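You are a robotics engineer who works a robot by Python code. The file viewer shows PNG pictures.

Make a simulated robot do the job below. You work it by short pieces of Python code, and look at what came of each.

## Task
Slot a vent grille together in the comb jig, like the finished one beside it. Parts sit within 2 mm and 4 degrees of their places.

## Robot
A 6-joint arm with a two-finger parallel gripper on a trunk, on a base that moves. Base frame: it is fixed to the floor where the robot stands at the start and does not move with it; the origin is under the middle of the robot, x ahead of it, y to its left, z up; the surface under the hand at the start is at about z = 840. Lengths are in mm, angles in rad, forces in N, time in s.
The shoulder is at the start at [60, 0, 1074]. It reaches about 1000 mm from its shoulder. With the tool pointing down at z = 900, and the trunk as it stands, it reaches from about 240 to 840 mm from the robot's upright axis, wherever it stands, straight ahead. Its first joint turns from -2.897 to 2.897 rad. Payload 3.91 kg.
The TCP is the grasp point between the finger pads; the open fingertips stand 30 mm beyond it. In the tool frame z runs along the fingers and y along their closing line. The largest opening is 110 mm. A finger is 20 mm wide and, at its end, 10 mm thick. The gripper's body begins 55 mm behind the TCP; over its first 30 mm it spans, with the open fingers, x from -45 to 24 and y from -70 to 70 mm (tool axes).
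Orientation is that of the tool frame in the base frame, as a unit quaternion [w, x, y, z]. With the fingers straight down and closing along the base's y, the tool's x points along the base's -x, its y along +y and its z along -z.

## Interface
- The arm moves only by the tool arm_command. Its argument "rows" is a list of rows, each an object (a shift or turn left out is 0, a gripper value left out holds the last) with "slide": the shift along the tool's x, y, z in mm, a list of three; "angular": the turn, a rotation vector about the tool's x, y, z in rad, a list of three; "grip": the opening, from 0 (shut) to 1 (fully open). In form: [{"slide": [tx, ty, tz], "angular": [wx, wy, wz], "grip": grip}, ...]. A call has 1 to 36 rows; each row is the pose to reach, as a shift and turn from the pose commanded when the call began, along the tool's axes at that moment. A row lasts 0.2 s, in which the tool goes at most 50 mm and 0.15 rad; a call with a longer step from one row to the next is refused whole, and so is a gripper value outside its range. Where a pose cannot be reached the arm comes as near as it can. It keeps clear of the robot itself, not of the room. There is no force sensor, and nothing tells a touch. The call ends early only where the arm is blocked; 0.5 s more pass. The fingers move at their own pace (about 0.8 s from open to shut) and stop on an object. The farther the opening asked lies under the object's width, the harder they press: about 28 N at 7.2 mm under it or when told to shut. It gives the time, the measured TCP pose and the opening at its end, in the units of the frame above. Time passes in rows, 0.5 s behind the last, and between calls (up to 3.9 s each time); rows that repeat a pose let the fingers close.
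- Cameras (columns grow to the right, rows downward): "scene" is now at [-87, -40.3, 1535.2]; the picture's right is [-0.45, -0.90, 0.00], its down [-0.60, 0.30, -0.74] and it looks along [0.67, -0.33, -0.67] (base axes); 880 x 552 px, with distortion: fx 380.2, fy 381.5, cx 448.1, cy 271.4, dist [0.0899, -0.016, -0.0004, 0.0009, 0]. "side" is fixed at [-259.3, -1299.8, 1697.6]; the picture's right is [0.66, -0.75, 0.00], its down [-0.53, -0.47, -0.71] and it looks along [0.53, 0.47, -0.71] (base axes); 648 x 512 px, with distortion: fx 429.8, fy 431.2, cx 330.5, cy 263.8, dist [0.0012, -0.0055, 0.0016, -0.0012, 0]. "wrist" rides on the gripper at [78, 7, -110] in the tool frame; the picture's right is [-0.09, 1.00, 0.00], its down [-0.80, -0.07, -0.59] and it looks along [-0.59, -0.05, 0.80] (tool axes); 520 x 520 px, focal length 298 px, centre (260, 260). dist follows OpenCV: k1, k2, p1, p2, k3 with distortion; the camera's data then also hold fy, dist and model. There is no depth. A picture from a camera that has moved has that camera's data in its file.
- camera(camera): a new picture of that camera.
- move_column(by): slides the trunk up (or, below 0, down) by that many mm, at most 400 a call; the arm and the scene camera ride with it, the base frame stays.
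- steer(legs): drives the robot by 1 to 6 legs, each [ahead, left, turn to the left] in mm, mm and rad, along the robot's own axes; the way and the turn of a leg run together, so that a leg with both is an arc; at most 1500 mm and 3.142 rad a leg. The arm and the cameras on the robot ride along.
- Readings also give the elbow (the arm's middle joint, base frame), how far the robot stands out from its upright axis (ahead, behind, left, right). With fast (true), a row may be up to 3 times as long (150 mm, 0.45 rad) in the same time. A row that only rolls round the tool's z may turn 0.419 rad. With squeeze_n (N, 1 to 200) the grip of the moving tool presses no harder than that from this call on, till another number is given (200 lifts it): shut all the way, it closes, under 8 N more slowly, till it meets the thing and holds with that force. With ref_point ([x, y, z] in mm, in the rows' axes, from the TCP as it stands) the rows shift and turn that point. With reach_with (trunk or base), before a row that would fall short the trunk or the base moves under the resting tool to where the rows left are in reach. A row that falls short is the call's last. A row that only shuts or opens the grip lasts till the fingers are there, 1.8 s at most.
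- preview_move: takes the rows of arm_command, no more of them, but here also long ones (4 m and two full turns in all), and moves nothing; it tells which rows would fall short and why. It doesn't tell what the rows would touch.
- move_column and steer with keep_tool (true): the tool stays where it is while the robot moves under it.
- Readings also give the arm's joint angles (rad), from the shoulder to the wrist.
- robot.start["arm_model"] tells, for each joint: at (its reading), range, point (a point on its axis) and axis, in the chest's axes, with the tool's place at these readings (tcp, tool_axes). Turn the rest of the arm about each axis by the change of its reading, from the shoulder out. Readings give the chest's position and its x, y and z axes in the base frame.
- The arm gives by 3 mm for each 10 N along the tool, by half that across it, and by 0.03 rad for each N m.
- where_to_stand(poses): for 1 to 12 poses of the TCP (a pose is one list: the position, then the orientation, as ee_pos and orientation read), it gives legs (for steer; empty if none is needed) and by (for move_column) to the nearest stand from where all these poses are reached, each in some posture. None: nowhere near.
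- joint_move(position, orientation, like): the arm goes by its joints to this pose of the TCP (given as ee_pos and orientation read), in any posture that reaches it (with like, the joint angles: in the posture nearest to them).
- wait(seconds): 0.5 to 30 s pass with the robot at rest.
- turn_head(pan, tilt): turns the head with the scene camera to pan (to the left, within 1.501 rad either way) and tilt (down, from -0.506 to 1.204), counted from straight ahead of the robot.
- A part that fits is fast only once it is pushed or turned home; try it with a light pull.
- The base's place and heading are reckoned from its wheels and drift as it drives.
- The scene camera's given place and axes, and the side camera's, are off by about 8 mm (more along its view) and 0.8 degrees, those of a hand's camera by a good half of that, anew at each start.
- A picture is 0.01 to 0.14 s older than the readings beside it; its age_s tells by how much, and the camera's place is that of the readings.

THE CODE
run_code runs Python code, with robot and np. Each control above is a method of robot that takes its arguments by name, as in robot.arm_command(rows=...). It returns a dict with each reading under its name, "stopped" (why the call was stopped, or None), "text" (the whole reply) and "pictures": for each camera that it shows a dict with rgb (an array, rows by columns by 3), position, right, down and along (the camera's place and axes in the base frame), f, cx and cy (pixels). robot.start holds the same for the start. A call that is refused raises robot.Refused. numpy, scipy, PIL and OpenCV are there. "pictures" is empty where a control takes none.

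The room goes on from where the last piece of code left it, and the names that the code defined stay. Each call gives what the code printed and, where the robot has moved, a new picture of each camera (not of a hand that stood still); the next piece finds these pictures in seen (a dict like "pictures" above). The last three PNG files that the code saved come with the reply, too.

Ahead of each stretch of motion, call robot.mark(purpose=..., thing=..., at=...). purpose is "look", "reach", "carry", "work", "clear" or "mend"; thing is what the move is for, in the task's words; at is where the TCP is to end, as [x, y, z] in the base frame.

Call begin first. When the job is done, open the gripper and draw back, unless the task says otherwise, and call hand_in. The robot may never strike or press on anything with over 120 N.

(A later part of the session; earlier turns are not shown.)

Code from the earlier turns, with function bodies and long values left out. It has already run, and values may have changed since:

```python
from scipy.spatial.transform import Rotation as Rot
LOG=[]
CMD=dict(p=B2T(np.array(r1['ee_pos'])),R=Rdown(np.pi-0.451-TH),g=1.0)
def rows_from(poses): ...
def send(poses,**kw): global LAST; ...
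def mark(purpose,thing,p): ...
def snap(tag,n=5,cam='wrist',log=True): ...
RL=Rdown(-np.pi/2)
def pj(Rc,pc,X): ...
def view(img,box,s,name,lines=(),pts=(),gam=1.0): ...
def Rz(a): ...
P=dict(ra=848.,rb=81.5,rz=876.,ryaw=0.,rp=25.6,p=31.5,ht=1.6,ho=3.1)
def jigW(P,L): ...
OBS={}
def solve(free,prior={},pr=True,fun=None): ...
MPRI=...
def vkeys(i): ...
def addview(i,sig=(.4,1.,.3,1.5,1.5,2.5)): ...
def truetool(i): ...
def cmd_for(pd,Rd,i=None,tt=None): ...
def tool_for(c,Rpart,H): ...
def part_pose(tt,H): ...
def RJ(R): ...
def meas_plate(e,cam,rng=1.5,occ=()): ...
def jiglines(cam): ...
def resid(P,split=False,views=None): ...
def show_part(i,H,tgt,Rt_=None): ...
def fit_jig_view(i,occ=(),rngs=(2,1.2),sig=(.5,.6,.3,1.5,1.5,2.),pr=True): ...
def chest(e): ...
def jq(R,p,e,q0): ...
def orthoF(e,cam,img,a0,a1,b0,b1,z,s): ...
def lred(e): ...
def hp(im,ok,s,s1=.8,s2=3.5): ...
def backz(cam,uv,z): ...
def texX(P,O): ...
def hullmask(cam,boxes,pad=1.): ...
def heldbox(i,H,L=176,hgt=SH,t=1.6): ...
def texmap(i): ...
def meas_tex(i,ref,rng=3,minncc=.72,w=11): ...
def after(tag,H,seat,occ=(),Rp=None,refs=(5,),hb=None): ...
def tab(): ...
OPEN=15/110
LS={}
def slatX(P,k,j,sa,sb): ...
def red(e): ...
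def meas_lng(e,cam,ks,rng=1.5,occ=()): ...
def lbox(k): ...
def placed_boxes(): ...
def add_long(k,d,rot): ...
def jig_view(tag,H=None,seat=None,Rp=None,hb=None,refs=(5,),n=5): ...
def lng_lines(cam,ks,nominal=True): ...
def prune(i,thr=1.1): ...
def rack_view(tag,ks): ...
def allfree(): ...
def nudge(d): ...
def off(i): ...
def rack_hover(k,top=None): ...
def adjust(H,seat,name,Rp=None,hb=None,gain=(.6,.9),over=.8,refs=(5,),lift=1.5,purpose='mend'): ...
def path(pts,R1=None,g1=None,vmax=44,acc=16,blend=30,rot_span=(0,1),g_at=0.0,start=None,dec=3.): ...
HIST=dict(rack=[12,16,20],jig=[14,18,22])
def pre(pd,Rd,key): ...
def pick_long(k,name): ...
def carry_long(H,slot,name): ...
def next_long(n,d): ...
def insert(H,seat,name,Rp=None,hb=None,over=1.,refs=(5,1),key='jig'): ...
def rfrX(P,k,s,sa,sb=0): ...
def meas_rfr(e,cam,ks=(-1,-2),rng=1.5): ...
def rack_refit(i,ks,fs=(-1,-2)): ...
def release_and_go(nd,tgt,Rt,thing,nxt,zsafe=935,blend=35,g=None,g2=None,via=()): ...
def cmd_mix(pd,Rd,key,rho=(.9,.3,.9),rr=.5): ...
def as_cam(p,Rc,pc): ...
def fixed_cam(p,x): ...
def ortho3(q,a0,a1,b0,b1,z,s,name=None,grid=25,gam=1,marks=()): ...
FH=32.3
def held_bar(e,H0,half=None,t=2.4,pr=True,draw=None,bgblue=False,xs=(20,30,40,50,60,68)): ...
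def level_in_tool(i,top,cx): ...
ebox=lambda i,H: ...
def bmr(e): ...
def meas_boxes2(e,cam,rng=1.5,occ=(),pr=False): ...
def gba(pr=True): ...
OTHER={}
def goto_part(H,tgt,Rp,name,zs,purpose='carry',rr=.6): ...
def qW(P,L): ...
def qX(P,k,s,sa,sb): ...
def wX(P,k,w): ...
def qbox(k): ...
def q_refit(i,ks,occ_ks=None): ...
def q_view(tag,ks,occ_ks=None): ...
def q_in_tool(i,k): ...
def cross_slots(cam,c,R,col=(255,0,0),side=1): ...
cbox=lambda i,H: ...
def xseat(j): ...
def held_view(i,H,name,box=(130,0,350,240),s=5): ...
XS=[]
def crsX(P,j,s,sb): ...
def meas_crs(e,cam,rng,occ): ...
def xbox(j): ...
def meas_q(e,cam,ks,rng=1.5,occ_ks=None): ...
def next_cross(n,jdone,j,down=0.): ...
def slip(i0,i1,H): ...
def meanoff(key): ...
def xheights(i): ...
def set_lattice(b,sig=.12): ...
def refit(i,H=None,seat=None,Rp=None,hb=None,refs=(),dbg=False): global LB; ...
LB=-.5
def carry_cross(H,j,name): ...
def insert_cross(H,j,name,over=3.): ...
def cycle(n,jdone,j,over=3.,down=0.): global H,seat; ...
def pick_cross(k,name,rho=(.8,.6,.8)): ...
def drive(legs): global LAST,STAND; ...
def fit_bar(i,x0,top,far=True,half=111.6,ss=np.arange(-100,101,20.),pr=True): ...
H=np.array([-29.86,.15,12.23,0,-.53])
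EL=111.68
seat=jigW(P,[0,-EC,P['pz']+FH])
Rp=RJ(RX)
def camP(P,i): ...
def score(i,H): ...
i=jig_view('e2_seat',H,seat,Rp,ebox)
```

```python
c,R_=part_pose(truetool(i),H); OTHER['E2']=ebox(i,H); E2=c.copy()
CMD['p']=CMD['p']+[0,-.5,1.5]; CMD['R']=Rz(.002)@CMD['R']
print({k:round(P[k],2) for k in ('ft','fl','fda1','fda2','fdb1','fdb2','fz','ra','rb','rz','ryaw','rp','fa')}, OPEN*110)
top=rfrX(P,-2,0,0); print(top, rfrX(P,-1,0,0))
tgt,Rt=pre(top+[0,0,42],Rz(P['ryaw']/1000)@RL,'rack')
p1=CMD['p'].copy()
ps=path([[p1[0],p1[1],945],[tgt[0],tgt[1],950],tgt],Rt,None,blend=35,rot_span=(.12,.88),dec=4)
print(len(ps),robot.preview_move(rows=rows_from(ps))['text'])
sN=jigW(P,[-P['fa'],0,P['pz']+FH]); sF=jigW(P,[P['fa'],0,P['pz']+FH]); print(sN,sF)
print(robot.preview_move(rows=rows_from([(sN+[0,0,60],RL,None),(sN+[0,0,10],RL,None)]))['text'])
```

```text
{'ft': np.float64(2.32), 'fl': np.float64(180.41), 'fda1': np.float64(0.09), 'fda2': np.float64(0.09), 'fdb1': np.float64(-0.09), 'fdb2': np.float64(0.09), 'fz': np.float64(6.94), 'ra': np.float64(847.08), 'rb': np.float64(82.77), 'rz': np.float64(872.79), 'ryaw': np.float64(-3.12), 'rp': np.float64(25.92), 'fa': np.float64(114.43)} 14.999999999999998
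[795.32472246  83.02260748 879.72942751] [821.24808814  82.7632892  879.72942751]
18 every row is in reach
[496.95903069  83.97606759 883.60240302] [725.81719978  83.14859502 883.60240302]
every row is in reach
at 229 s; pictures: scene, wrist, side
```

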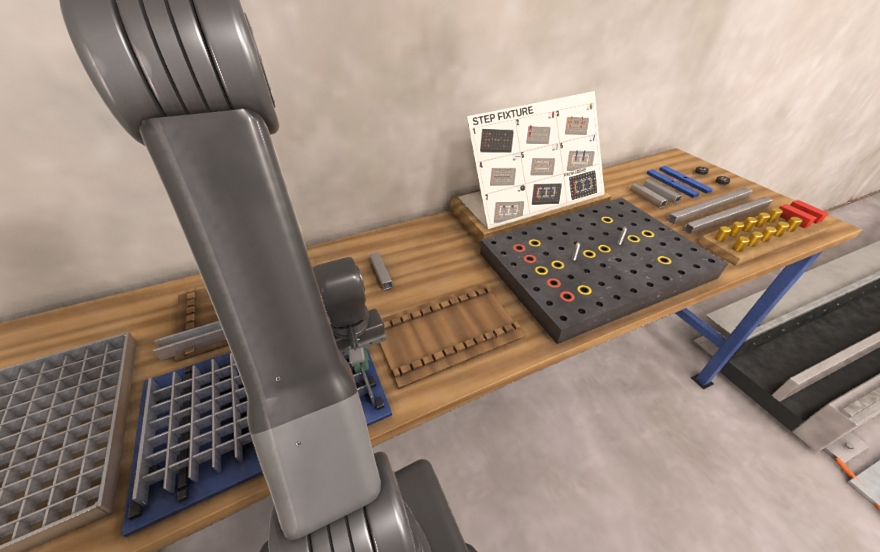

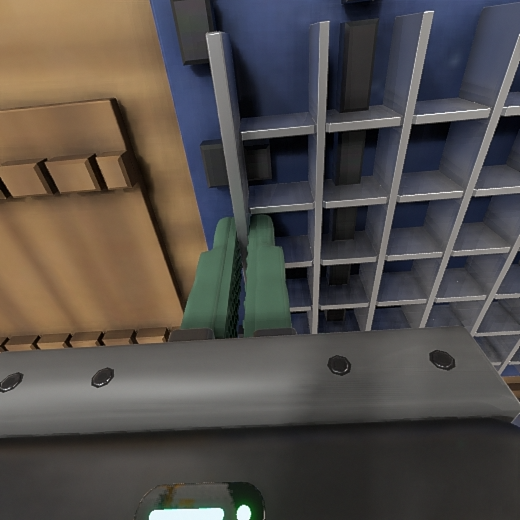

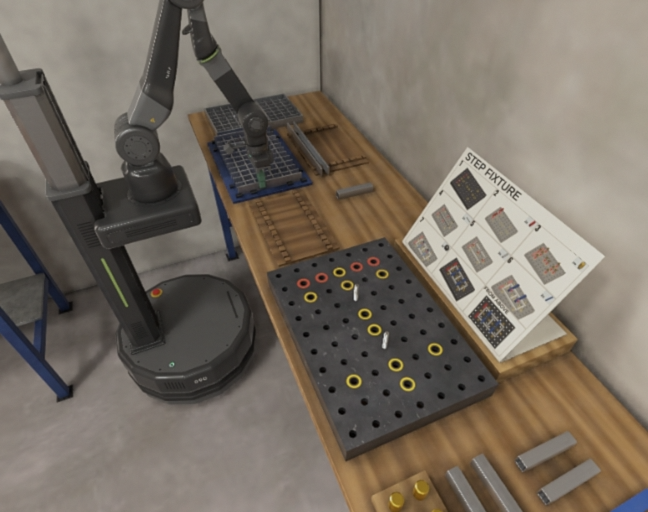

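```python
for j in sorted(OBS):
    o=OBS[j].get('rfr')
    if o is not None and len(o) and (o[:,3]!=0).any():
        m=o[o[:,3]!=0]; cam=camP(P,j)
        X=rfrX(P,m[:,0],m[:,1],m[:,2],m[:,3]); res=((pj(*cam,X)-m[:,4:6])*m[:,6:8]).sum(1)
        print(j,LOG[j]['tag'],LOG[j]['stand'],cam[1].round(0),m[:,[0,3]].tolist(),res.round(2),{k:len(v) for k,v in OBS[j].items()})
# where could the ends be seen in any logged picture?
for j in range(len(LOG)):
    cam=camP(P,j); out=[]
    for k in(-1,-2):
        for sb in(-1,1):
            u_=pj(*cam,rfrX(P,k,0,0,sb))
            if 3<u_[0]<517 and 3<u_[1]<335-0.05*(u_[0]-100): out.append((k,sb,u_.round(0).tolist()))
    if out: print(j,LOG[j]['tag'],out)
```

```text
1 over 1 [ 615.   79. 1279.] [[-1.0, 1.0], [-2.0, -1.0], [-2.0, 1.0]] [ 0.05  0.02 -0.13] {'rack': 169, 'plate': 36, 'box': 59, 'tex': 314, 'rfr': 43}
0 start [(-1, 1, [170.0, 323.0]), (-2, 1, [173.0, 315.0])]
1 over [(-1, -1, [156.0, 221.0]), (-1, 1, [399.0, 202.0]), (-2, -1, [151.0, 205.0]), (-2, 1, [402.0, 185.0])]
at 229 s; pictures: none, as the robot has not moved
```

```python
p1=CMD['p'].copy(); mark('clear','end bar',p1+[0,0,45])
r=send([(p1+[0,0,1],CMD['R'],15/110)])
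mark('reach','long frame bar',top+[0,0,13.5])
r=send(path([[p1[0],p1[1],948],[tgt[0],tgt[1],950],tgt],Rt,None,blend=[28,35],rot_span=(.14,.88),dec=4)); assert not r['stopped']
e=snap('f1_hover'); i=len(LOG)-1
def barlines(cam,ks):
    L=[]
    for k in ks:
        for sa in(-1,1): L.append((pj(*cam,rfrX(P,k,-150,sa)),pj(*cam,rfrX(P,k,150,sa)),(0,255,0)))
    return L
view(e['pic']['f32'],(0,0,520,350),3,'/tmp/a_wrist.png',jiglines(camP(P,i))+barlines(camP(P,i),(-1,-2)));
```

```text
t 230.2 cmd [581.7 -94.1 893.1] err [ 0.8 -2.4  0.1] rot [6. 2. 5.] grip 15.3 stopped None
t 234.9 cmd [796.3  84.  922.1] err [ 1.4 -0.5  0.1] rot [2. 1. 3.] grip 15.3 stopped None
at 235 s; pictures: scene, wrist, side, a_wrist.png
```

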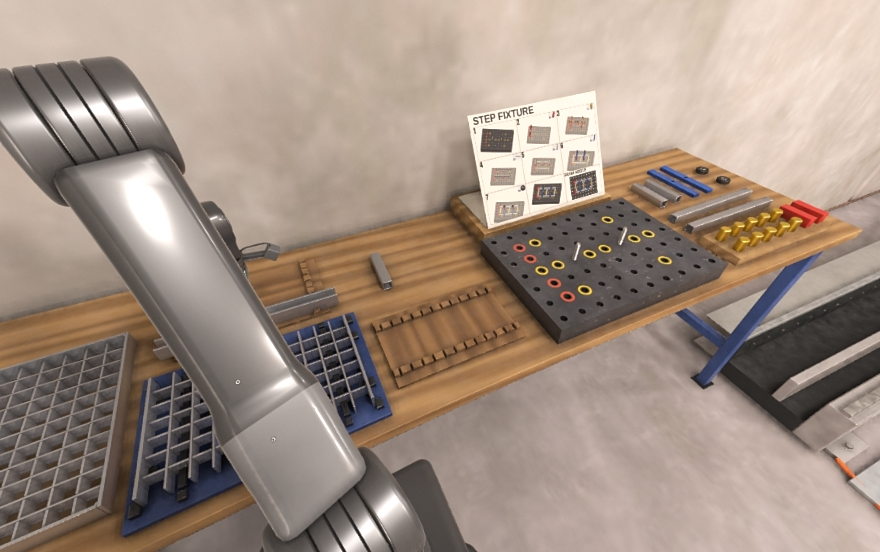

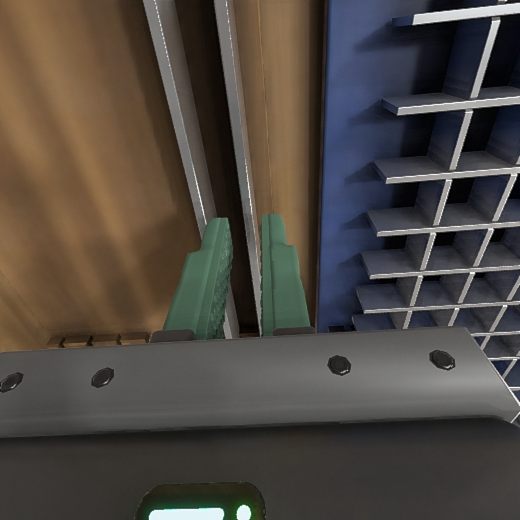

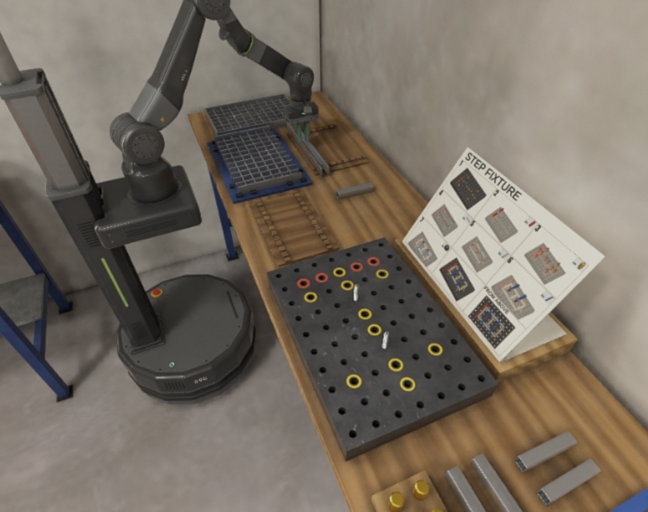

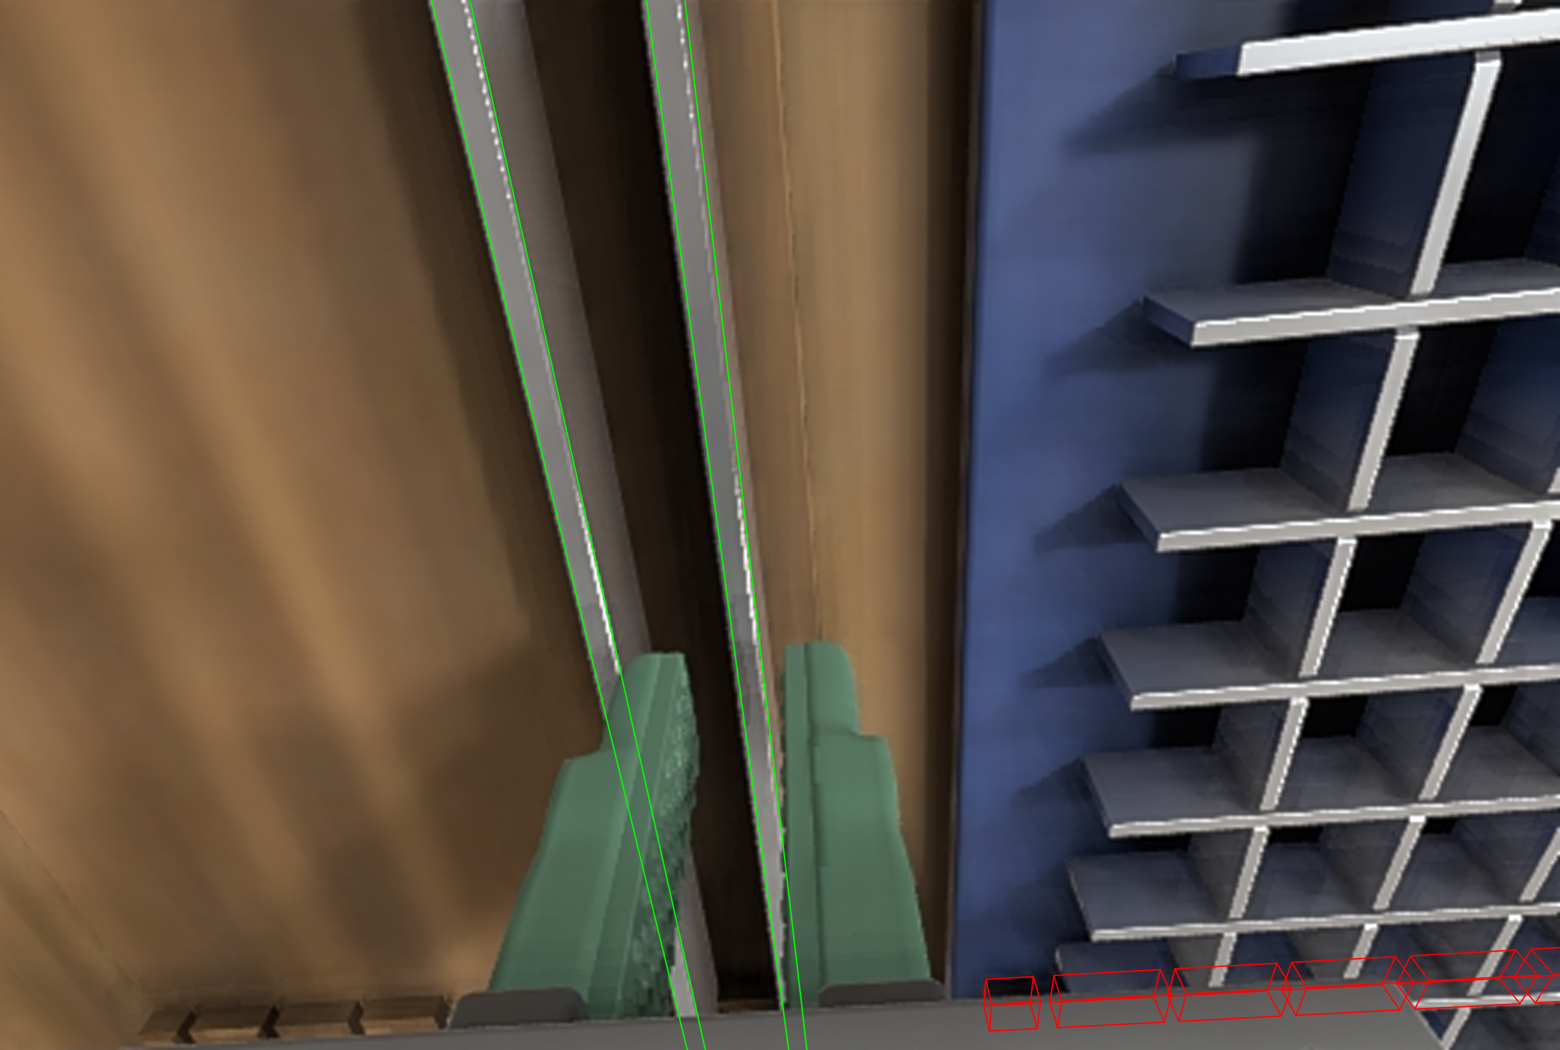

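```python
def both_refit(i,fs,H=None):
    e=LOG[i]; fun=lambda Q:resid(Q,views=[i]); set_lattice(LB); addview(i,(1.2,2,.8,1.5,1.5,2.5))
    for k in vkeys(i): P[k]=0.
    occ=list(OTHER.values())
    for it,rng in enumerate((2.3,1.3,.9)):
        cam=camP(P,i); L=meas_lng(e,cam,LS,rng,occ); L=L[~np.isin(L[:,1],XS)]; L=L[L[:,3]==0]
        OBS[i]=dict(lng=L,crs=meas_crs(e,cam,min(rng,1.5),occ),rfr=meas_rfr(e,cam,fs,rng)); solve(vkeys(i),MPRI,False,fun=fun)
        if it: prune(i); solve(vkeys(i),MPRI,False,fun=fun)
    Rt,pt=truetool(i)
    print(i,e['tag'],{k:(len(v),round(float(np.sqrt(np.mean((v*.4)**2))),2)) for k,v in resid(P,True,[i]).items()},'true-cmd',(pt-e['cmd']['p']).round(2),(1000*Rot.from_matrix(Rt@e['cmd']['R'].T).as_rotvec()).round(1),'v',[round(float(P[k]),1) for k in vkeys(i)])
both_refit(i,(-1,-2)); print(truetool(i)[1]-top)
view(e['pic']['f32'],(0,0,520,350),3,'/tmp/a_wrist.png',barlines(camP(P,i),(-1,-2)),np.vstack([OBS[i][k][:,-4:-2] for k in OBS[i]]));
```

```text
96 f1_hover {'lng96': (16, 0.17), 'rfr96': (11, 0.41), 'crs96': (24, 0.3)} true-cmd [-0.56 -1.69  0.82] [0.3 2.7 1.6] v [-0.6, 0.6, 0.7, -0.7, 0.3, 0.6]
[ 0.36383441 -0.72739307 43.20269692]
at 235 s; pictures: a_wrist.png
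```

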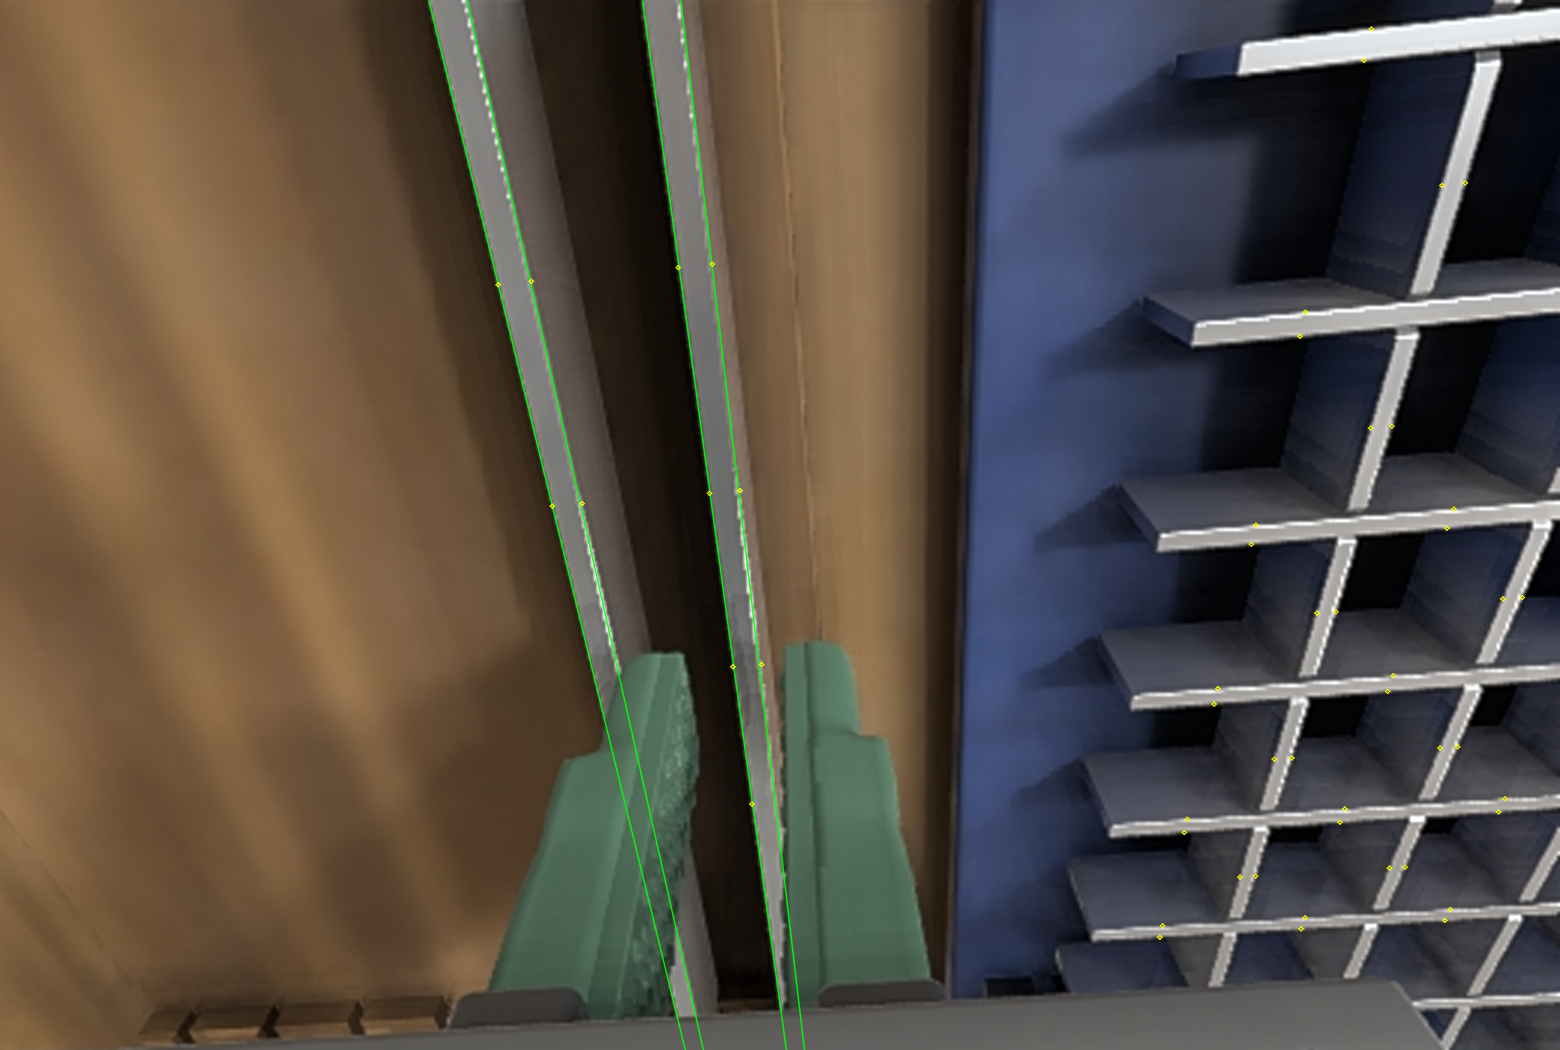

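```python
Rr=Rz(P['ryaw']/1000)@RL
pc_,Rc_=cmd_for(top+[0,0,13],Rr)
Rc_=Rot.from_rotvec(.6*Rot.from_matrix(Rc_@CMD['R'].T).as_rotvec()).as_matrix()@CMD['R']
mark('reach','long frame bar',pc_)
r=send([(pc_+[0,0,16],Rc_,None),(pc_+[0,0,6],Rc_,None),(pc_+[0,0,1],Rc_,None),(pc_,Rc_,None),(pc_,Rc_,0.),(pc_,Rc_,0.)]); assert not r['stopped']
e=snap('f1_grip'); i=len(LOG)-1; iG=i
both_refit(i,(-1,)); Rt_,pt_=truetool(i); print(pt_-top,1000*Rot.from_matrix(Rt_@Rr.T).as_rotvec())
cx=(Rt_.T@(top-pt_))[0]
H=level_in_tool(i,top[2],cx); print(H)
print(held_bar(e,H,None,2.32,draw='/tmp/a_h.png'))
view(e['pic']['f32'],(0,0,520,350),3,'/tmp/a_wrist.png',barlines(camP(P,i),(-1,-2)),np.vstack([OBS[i][k][:,-4:-2] for k in OBS[i]]));
```

```text
t 236.9 cmd [795.9  84.7 891.9] err [ 1.  -0.5  1.2] rot [-1. -2.  2.] grip 4.7 stopped None
97 f1_grip {'lng97': (6, 0.11), 'rfr97': (5, 0.34), 'crs97': (12, 0.29)} true-cmd [-0.78 -1.11  1.34] [0.2 0.6 0.7] v [-2.0, 0.4, -0.9, -1.1, -0.4, 0.8]
[-0.21548415  0.58014352 13.51809546] [-0.22698135 -3.70273994 -1.4546786 ]
[ 0.57627663  0.15       13.51821807  0.          0.21274982]
held bar [ 0.6   0.08 13.51 -3.91  0.21] n 10 res [-0.4 -0.5 -0.4 -0.5 -0.4 -0.4 -0.3 -0.3 -0.3 -0.2]
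[ 0.60494816  0.07633754 13.50912615 -3.91085585  0.21229129]
at 237 s; pictures: scene, wrist, side, a_h.png, a_wrist.png
```

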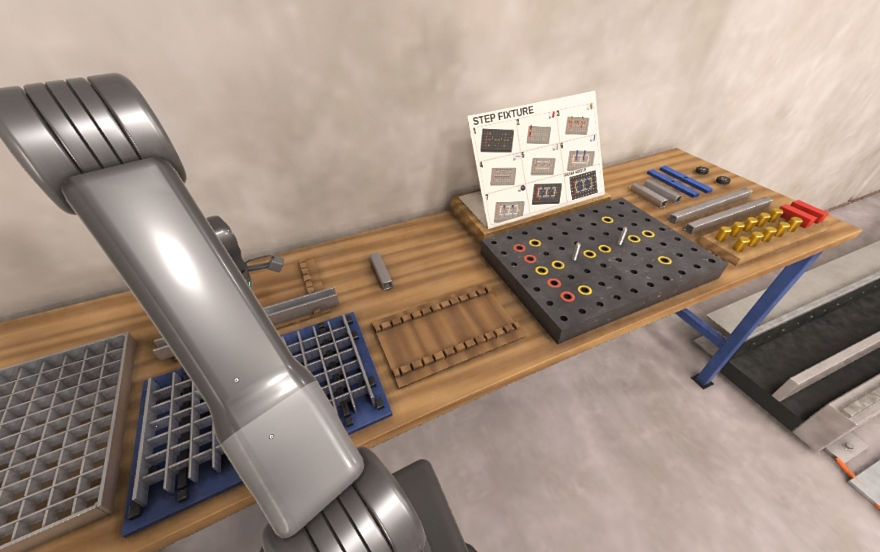

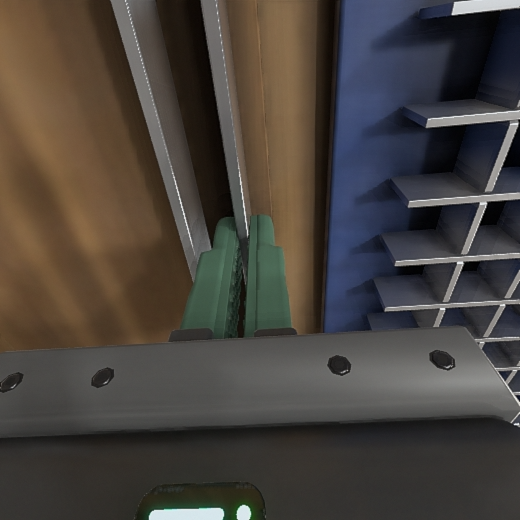

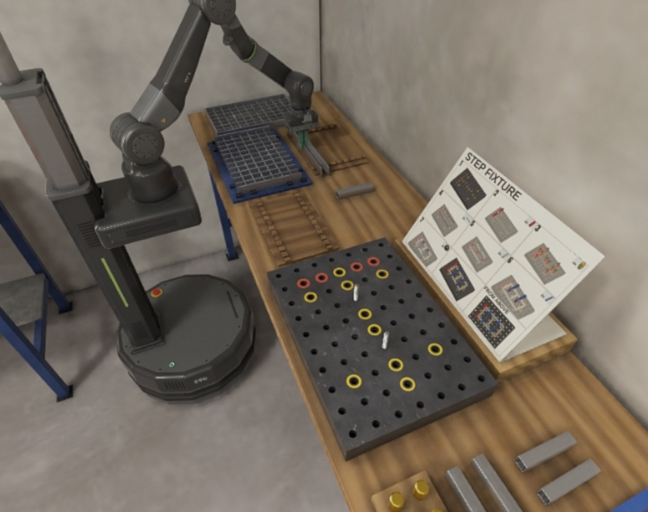

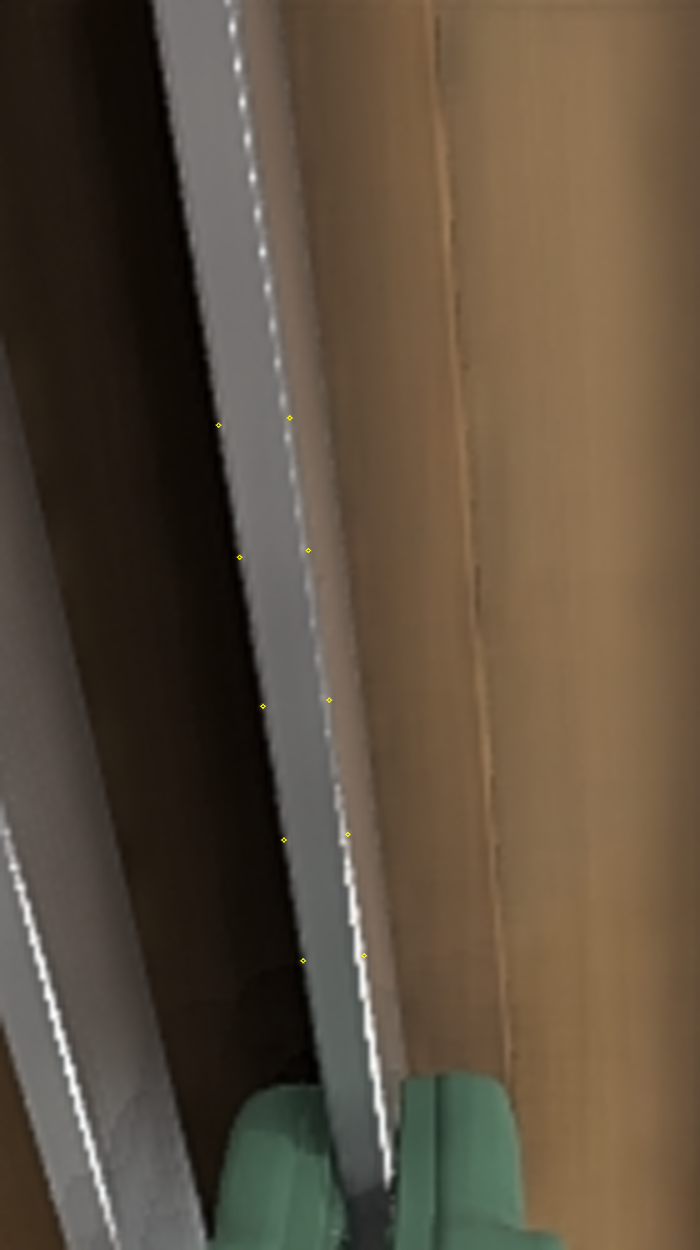

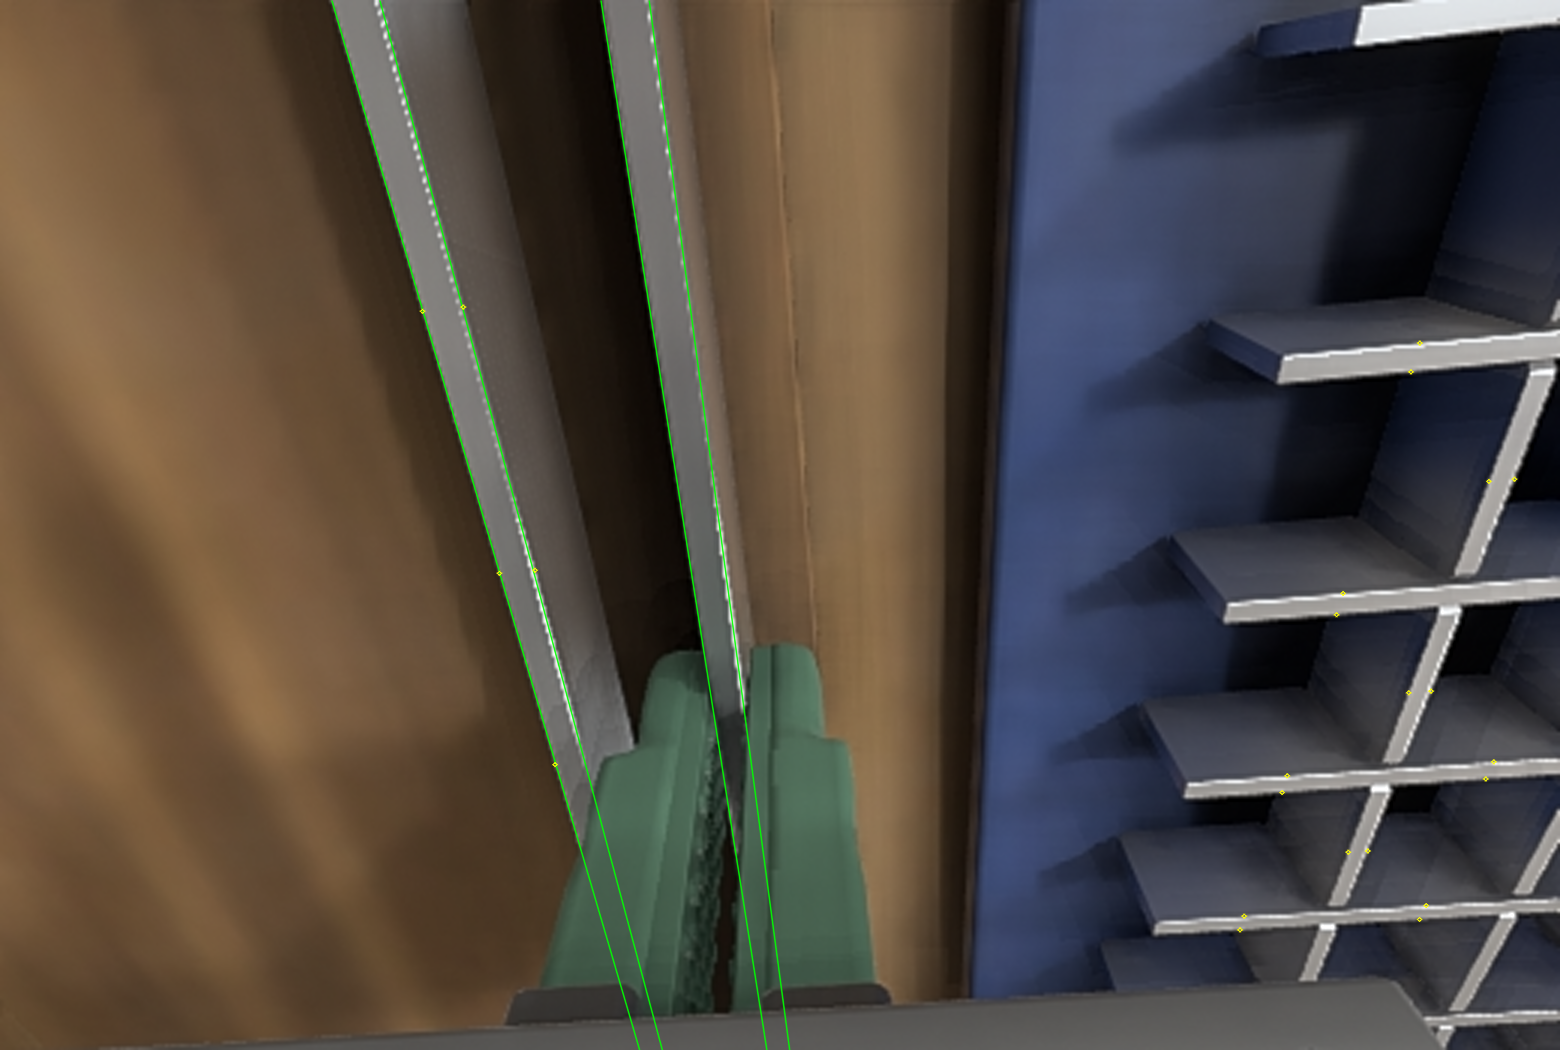

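```python
H=np.array([.58,.12,13.5,0,.2]); fbox=lambda i,H: heldbox(i,H,181,FH,2.4)
seat=sN; Rp=RJ(RL); HIST['f']=[96,97]
pd,Rd=tool_for(seat+[-2,0,38],Rp,H); pc_,Rc_=pre(pd,Rd,'f')
p1=CMD['p'].copy(); mark('carry','long frame bar',pc_-[-2,0,38])
r=send(path([[p1[0],p1[1],962],[pc_[0],pc_[1],962],pc_],Rc_,None,blend=[30,24],rot_span=(.2,.8),dec=4,acc=12)); assert not r['stopped']
i=jig_view('f1_hoverJ',H,seat,Rp,fbox); e=LOG[i]
print(held_bar(e,H,None,2.4,bgblue=True,draw='/tmp/a_h.png'))
view(e['pic']['f32'],(0,0,520,350),3,'/tmp/a_wrist.png',jiglines(camP(P,i)),np.vstack([OBS[i][k][:,-4:-2] for k in OBS[i]]));
```

```text
t 239.8 cmd [495.8  86.  934. ] err [-0.8 -1.9  1.9] rot [2. 1. 4.] grip 4.6 stopped None
98 f1_hoverJ {'lng98': (35, 0.23), 'crs98': (43, 0.14)} true-cmd [-2.12 -0.96  1.43] [ 3.1  1.1 -0.9] lattice b kept -0.1 v_b 0.8
part top centre - target [-3.45  0.48 38.34] rot [ 2.9 -0.5 -2.1]
held bar [ 0.57  0.17 13.5  -2.13  0.2 ] n 10 res [-0.3 -0.1  0.5 -0.1 -0.2  0.1  0.4  0.1  0.1  0.3]
[ 0.56991208  0.16754105 13.5021034  -2.12933463  0.20011766]
at 240 s; pictures: scene, wrist, side, a_h.png, a_wrist.png
```

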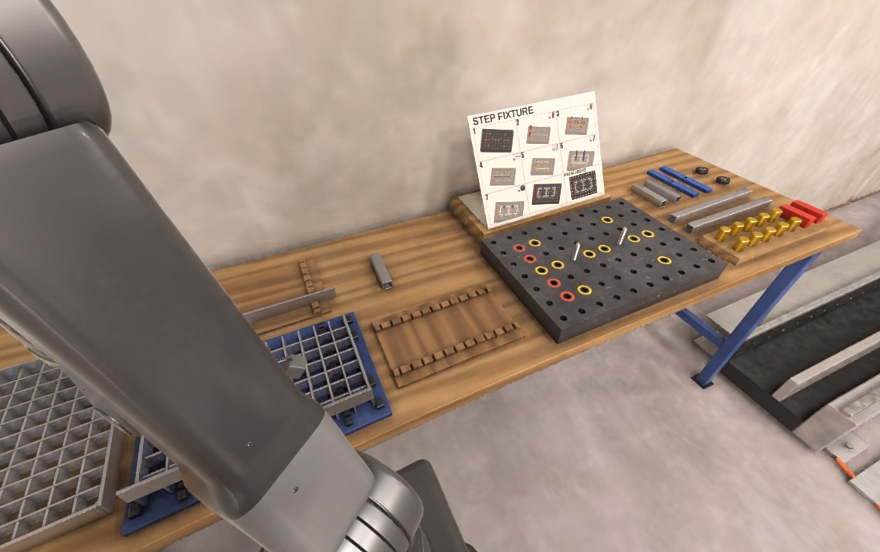

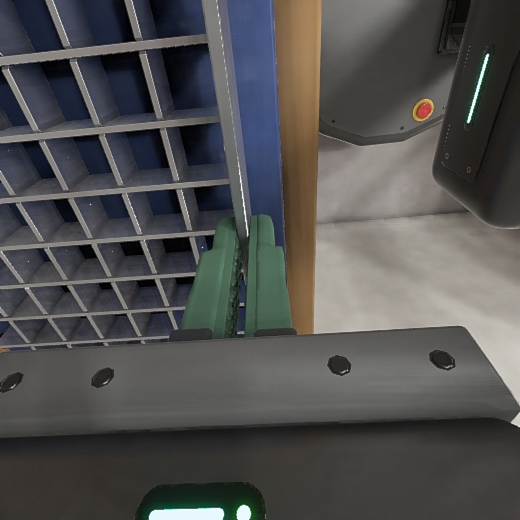

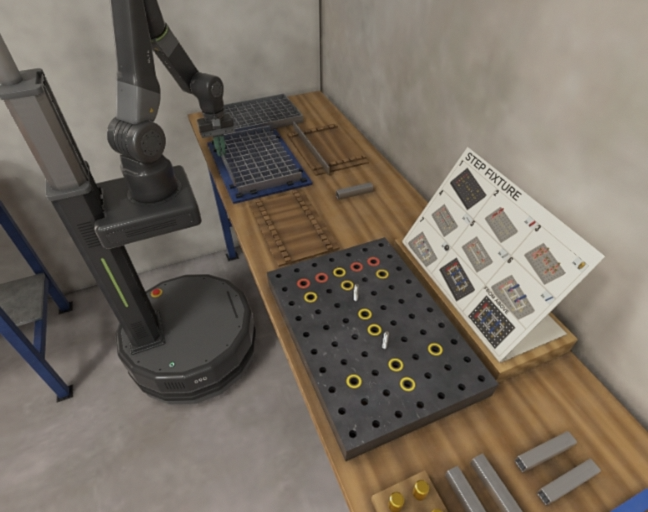

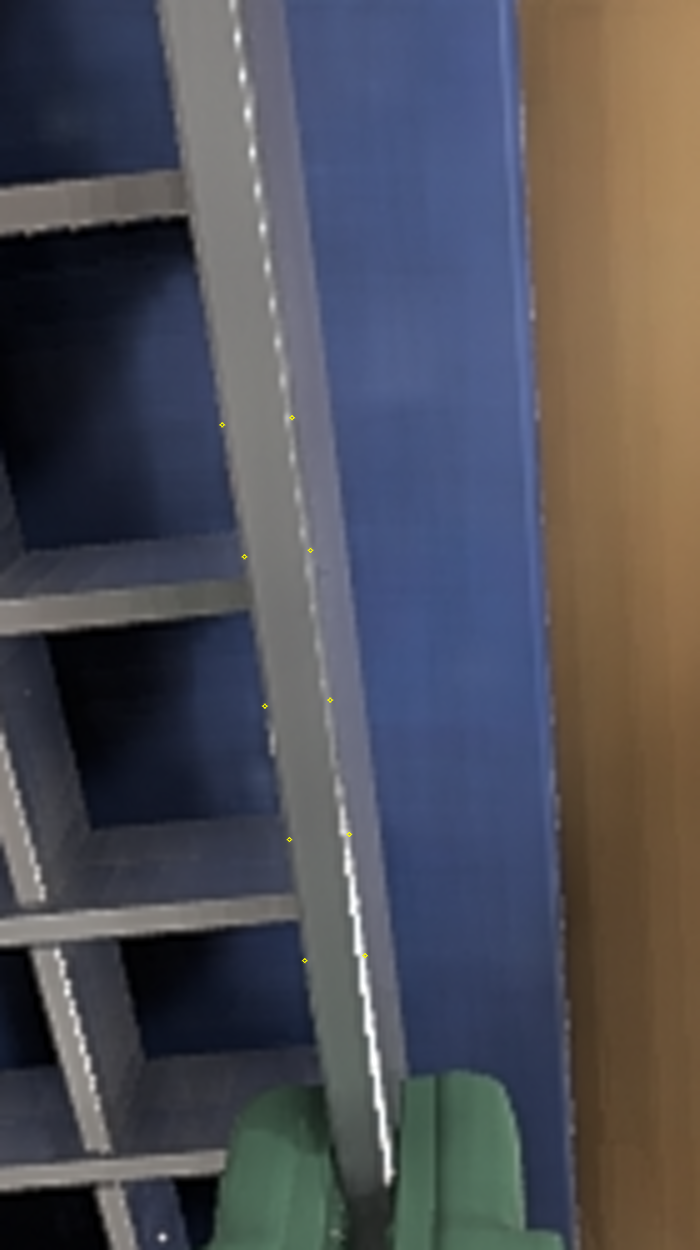

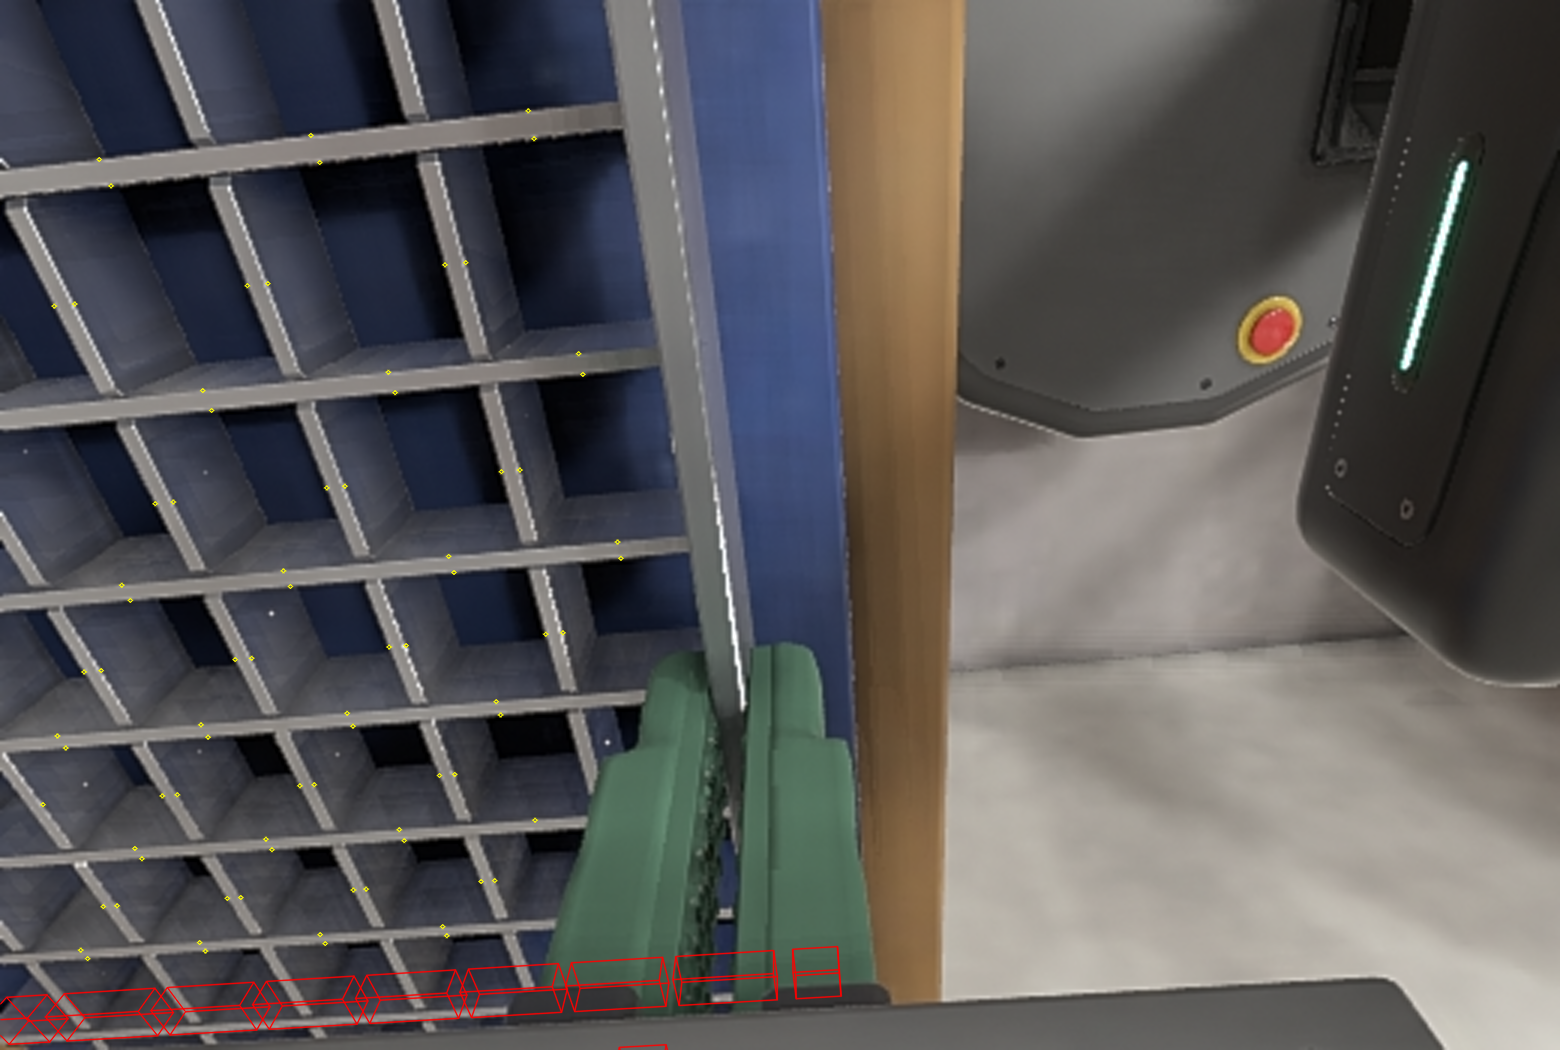

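```python
r=goto_part(H,seat+[-1.5,0,0],Rp,'long frame bar',(31,23,17,15),rr=.8)
i=jig_view('f1_low',H,seat,Rp,fbox); e=LOG[i]
print(held_bar(e,H,None,2.4,bgblue=True))
view(e['pic']['f32'],(100,0,380,300),4,'/tmp/a_wrist.png',[],[]);
es=snap('sc',4,'scene'); view(es['pic']['f32'],(100,300,420,552),4,'/tmp/a_scene.png');
```

```text
t 240.9 cmd [497.7  85.5 910.7] err [ 1.6 -1.   0.4] rot [4. 0. 2.] grip 4.6 stopped None
99 f1_low {'lng99': (30, 0.22), 'crs99': (30, 0.15)} true-cmd [-0.64 -0.67  1.24] [ 5.9  2.  -1.4] lattice b kept -0.1 v_b 0.5
part top centre - target [-0.03  0.34 14.82] rot [ 3.3  0.7 -0.9]
held bar [ 0.58  0.11 13.5  -1.6   0.2 ] n 10 res [-0.2 -0.2 -0.1 -0.2 -0.2  0.   0.1  0.1  0.1  0.1]
[ 0.5809483   0.11426235 13.49884709 -1.60195559  0.1999772 ]
at 241 s; pictures: scene, wrist, side, a_wrist.png, a_scene.png
```

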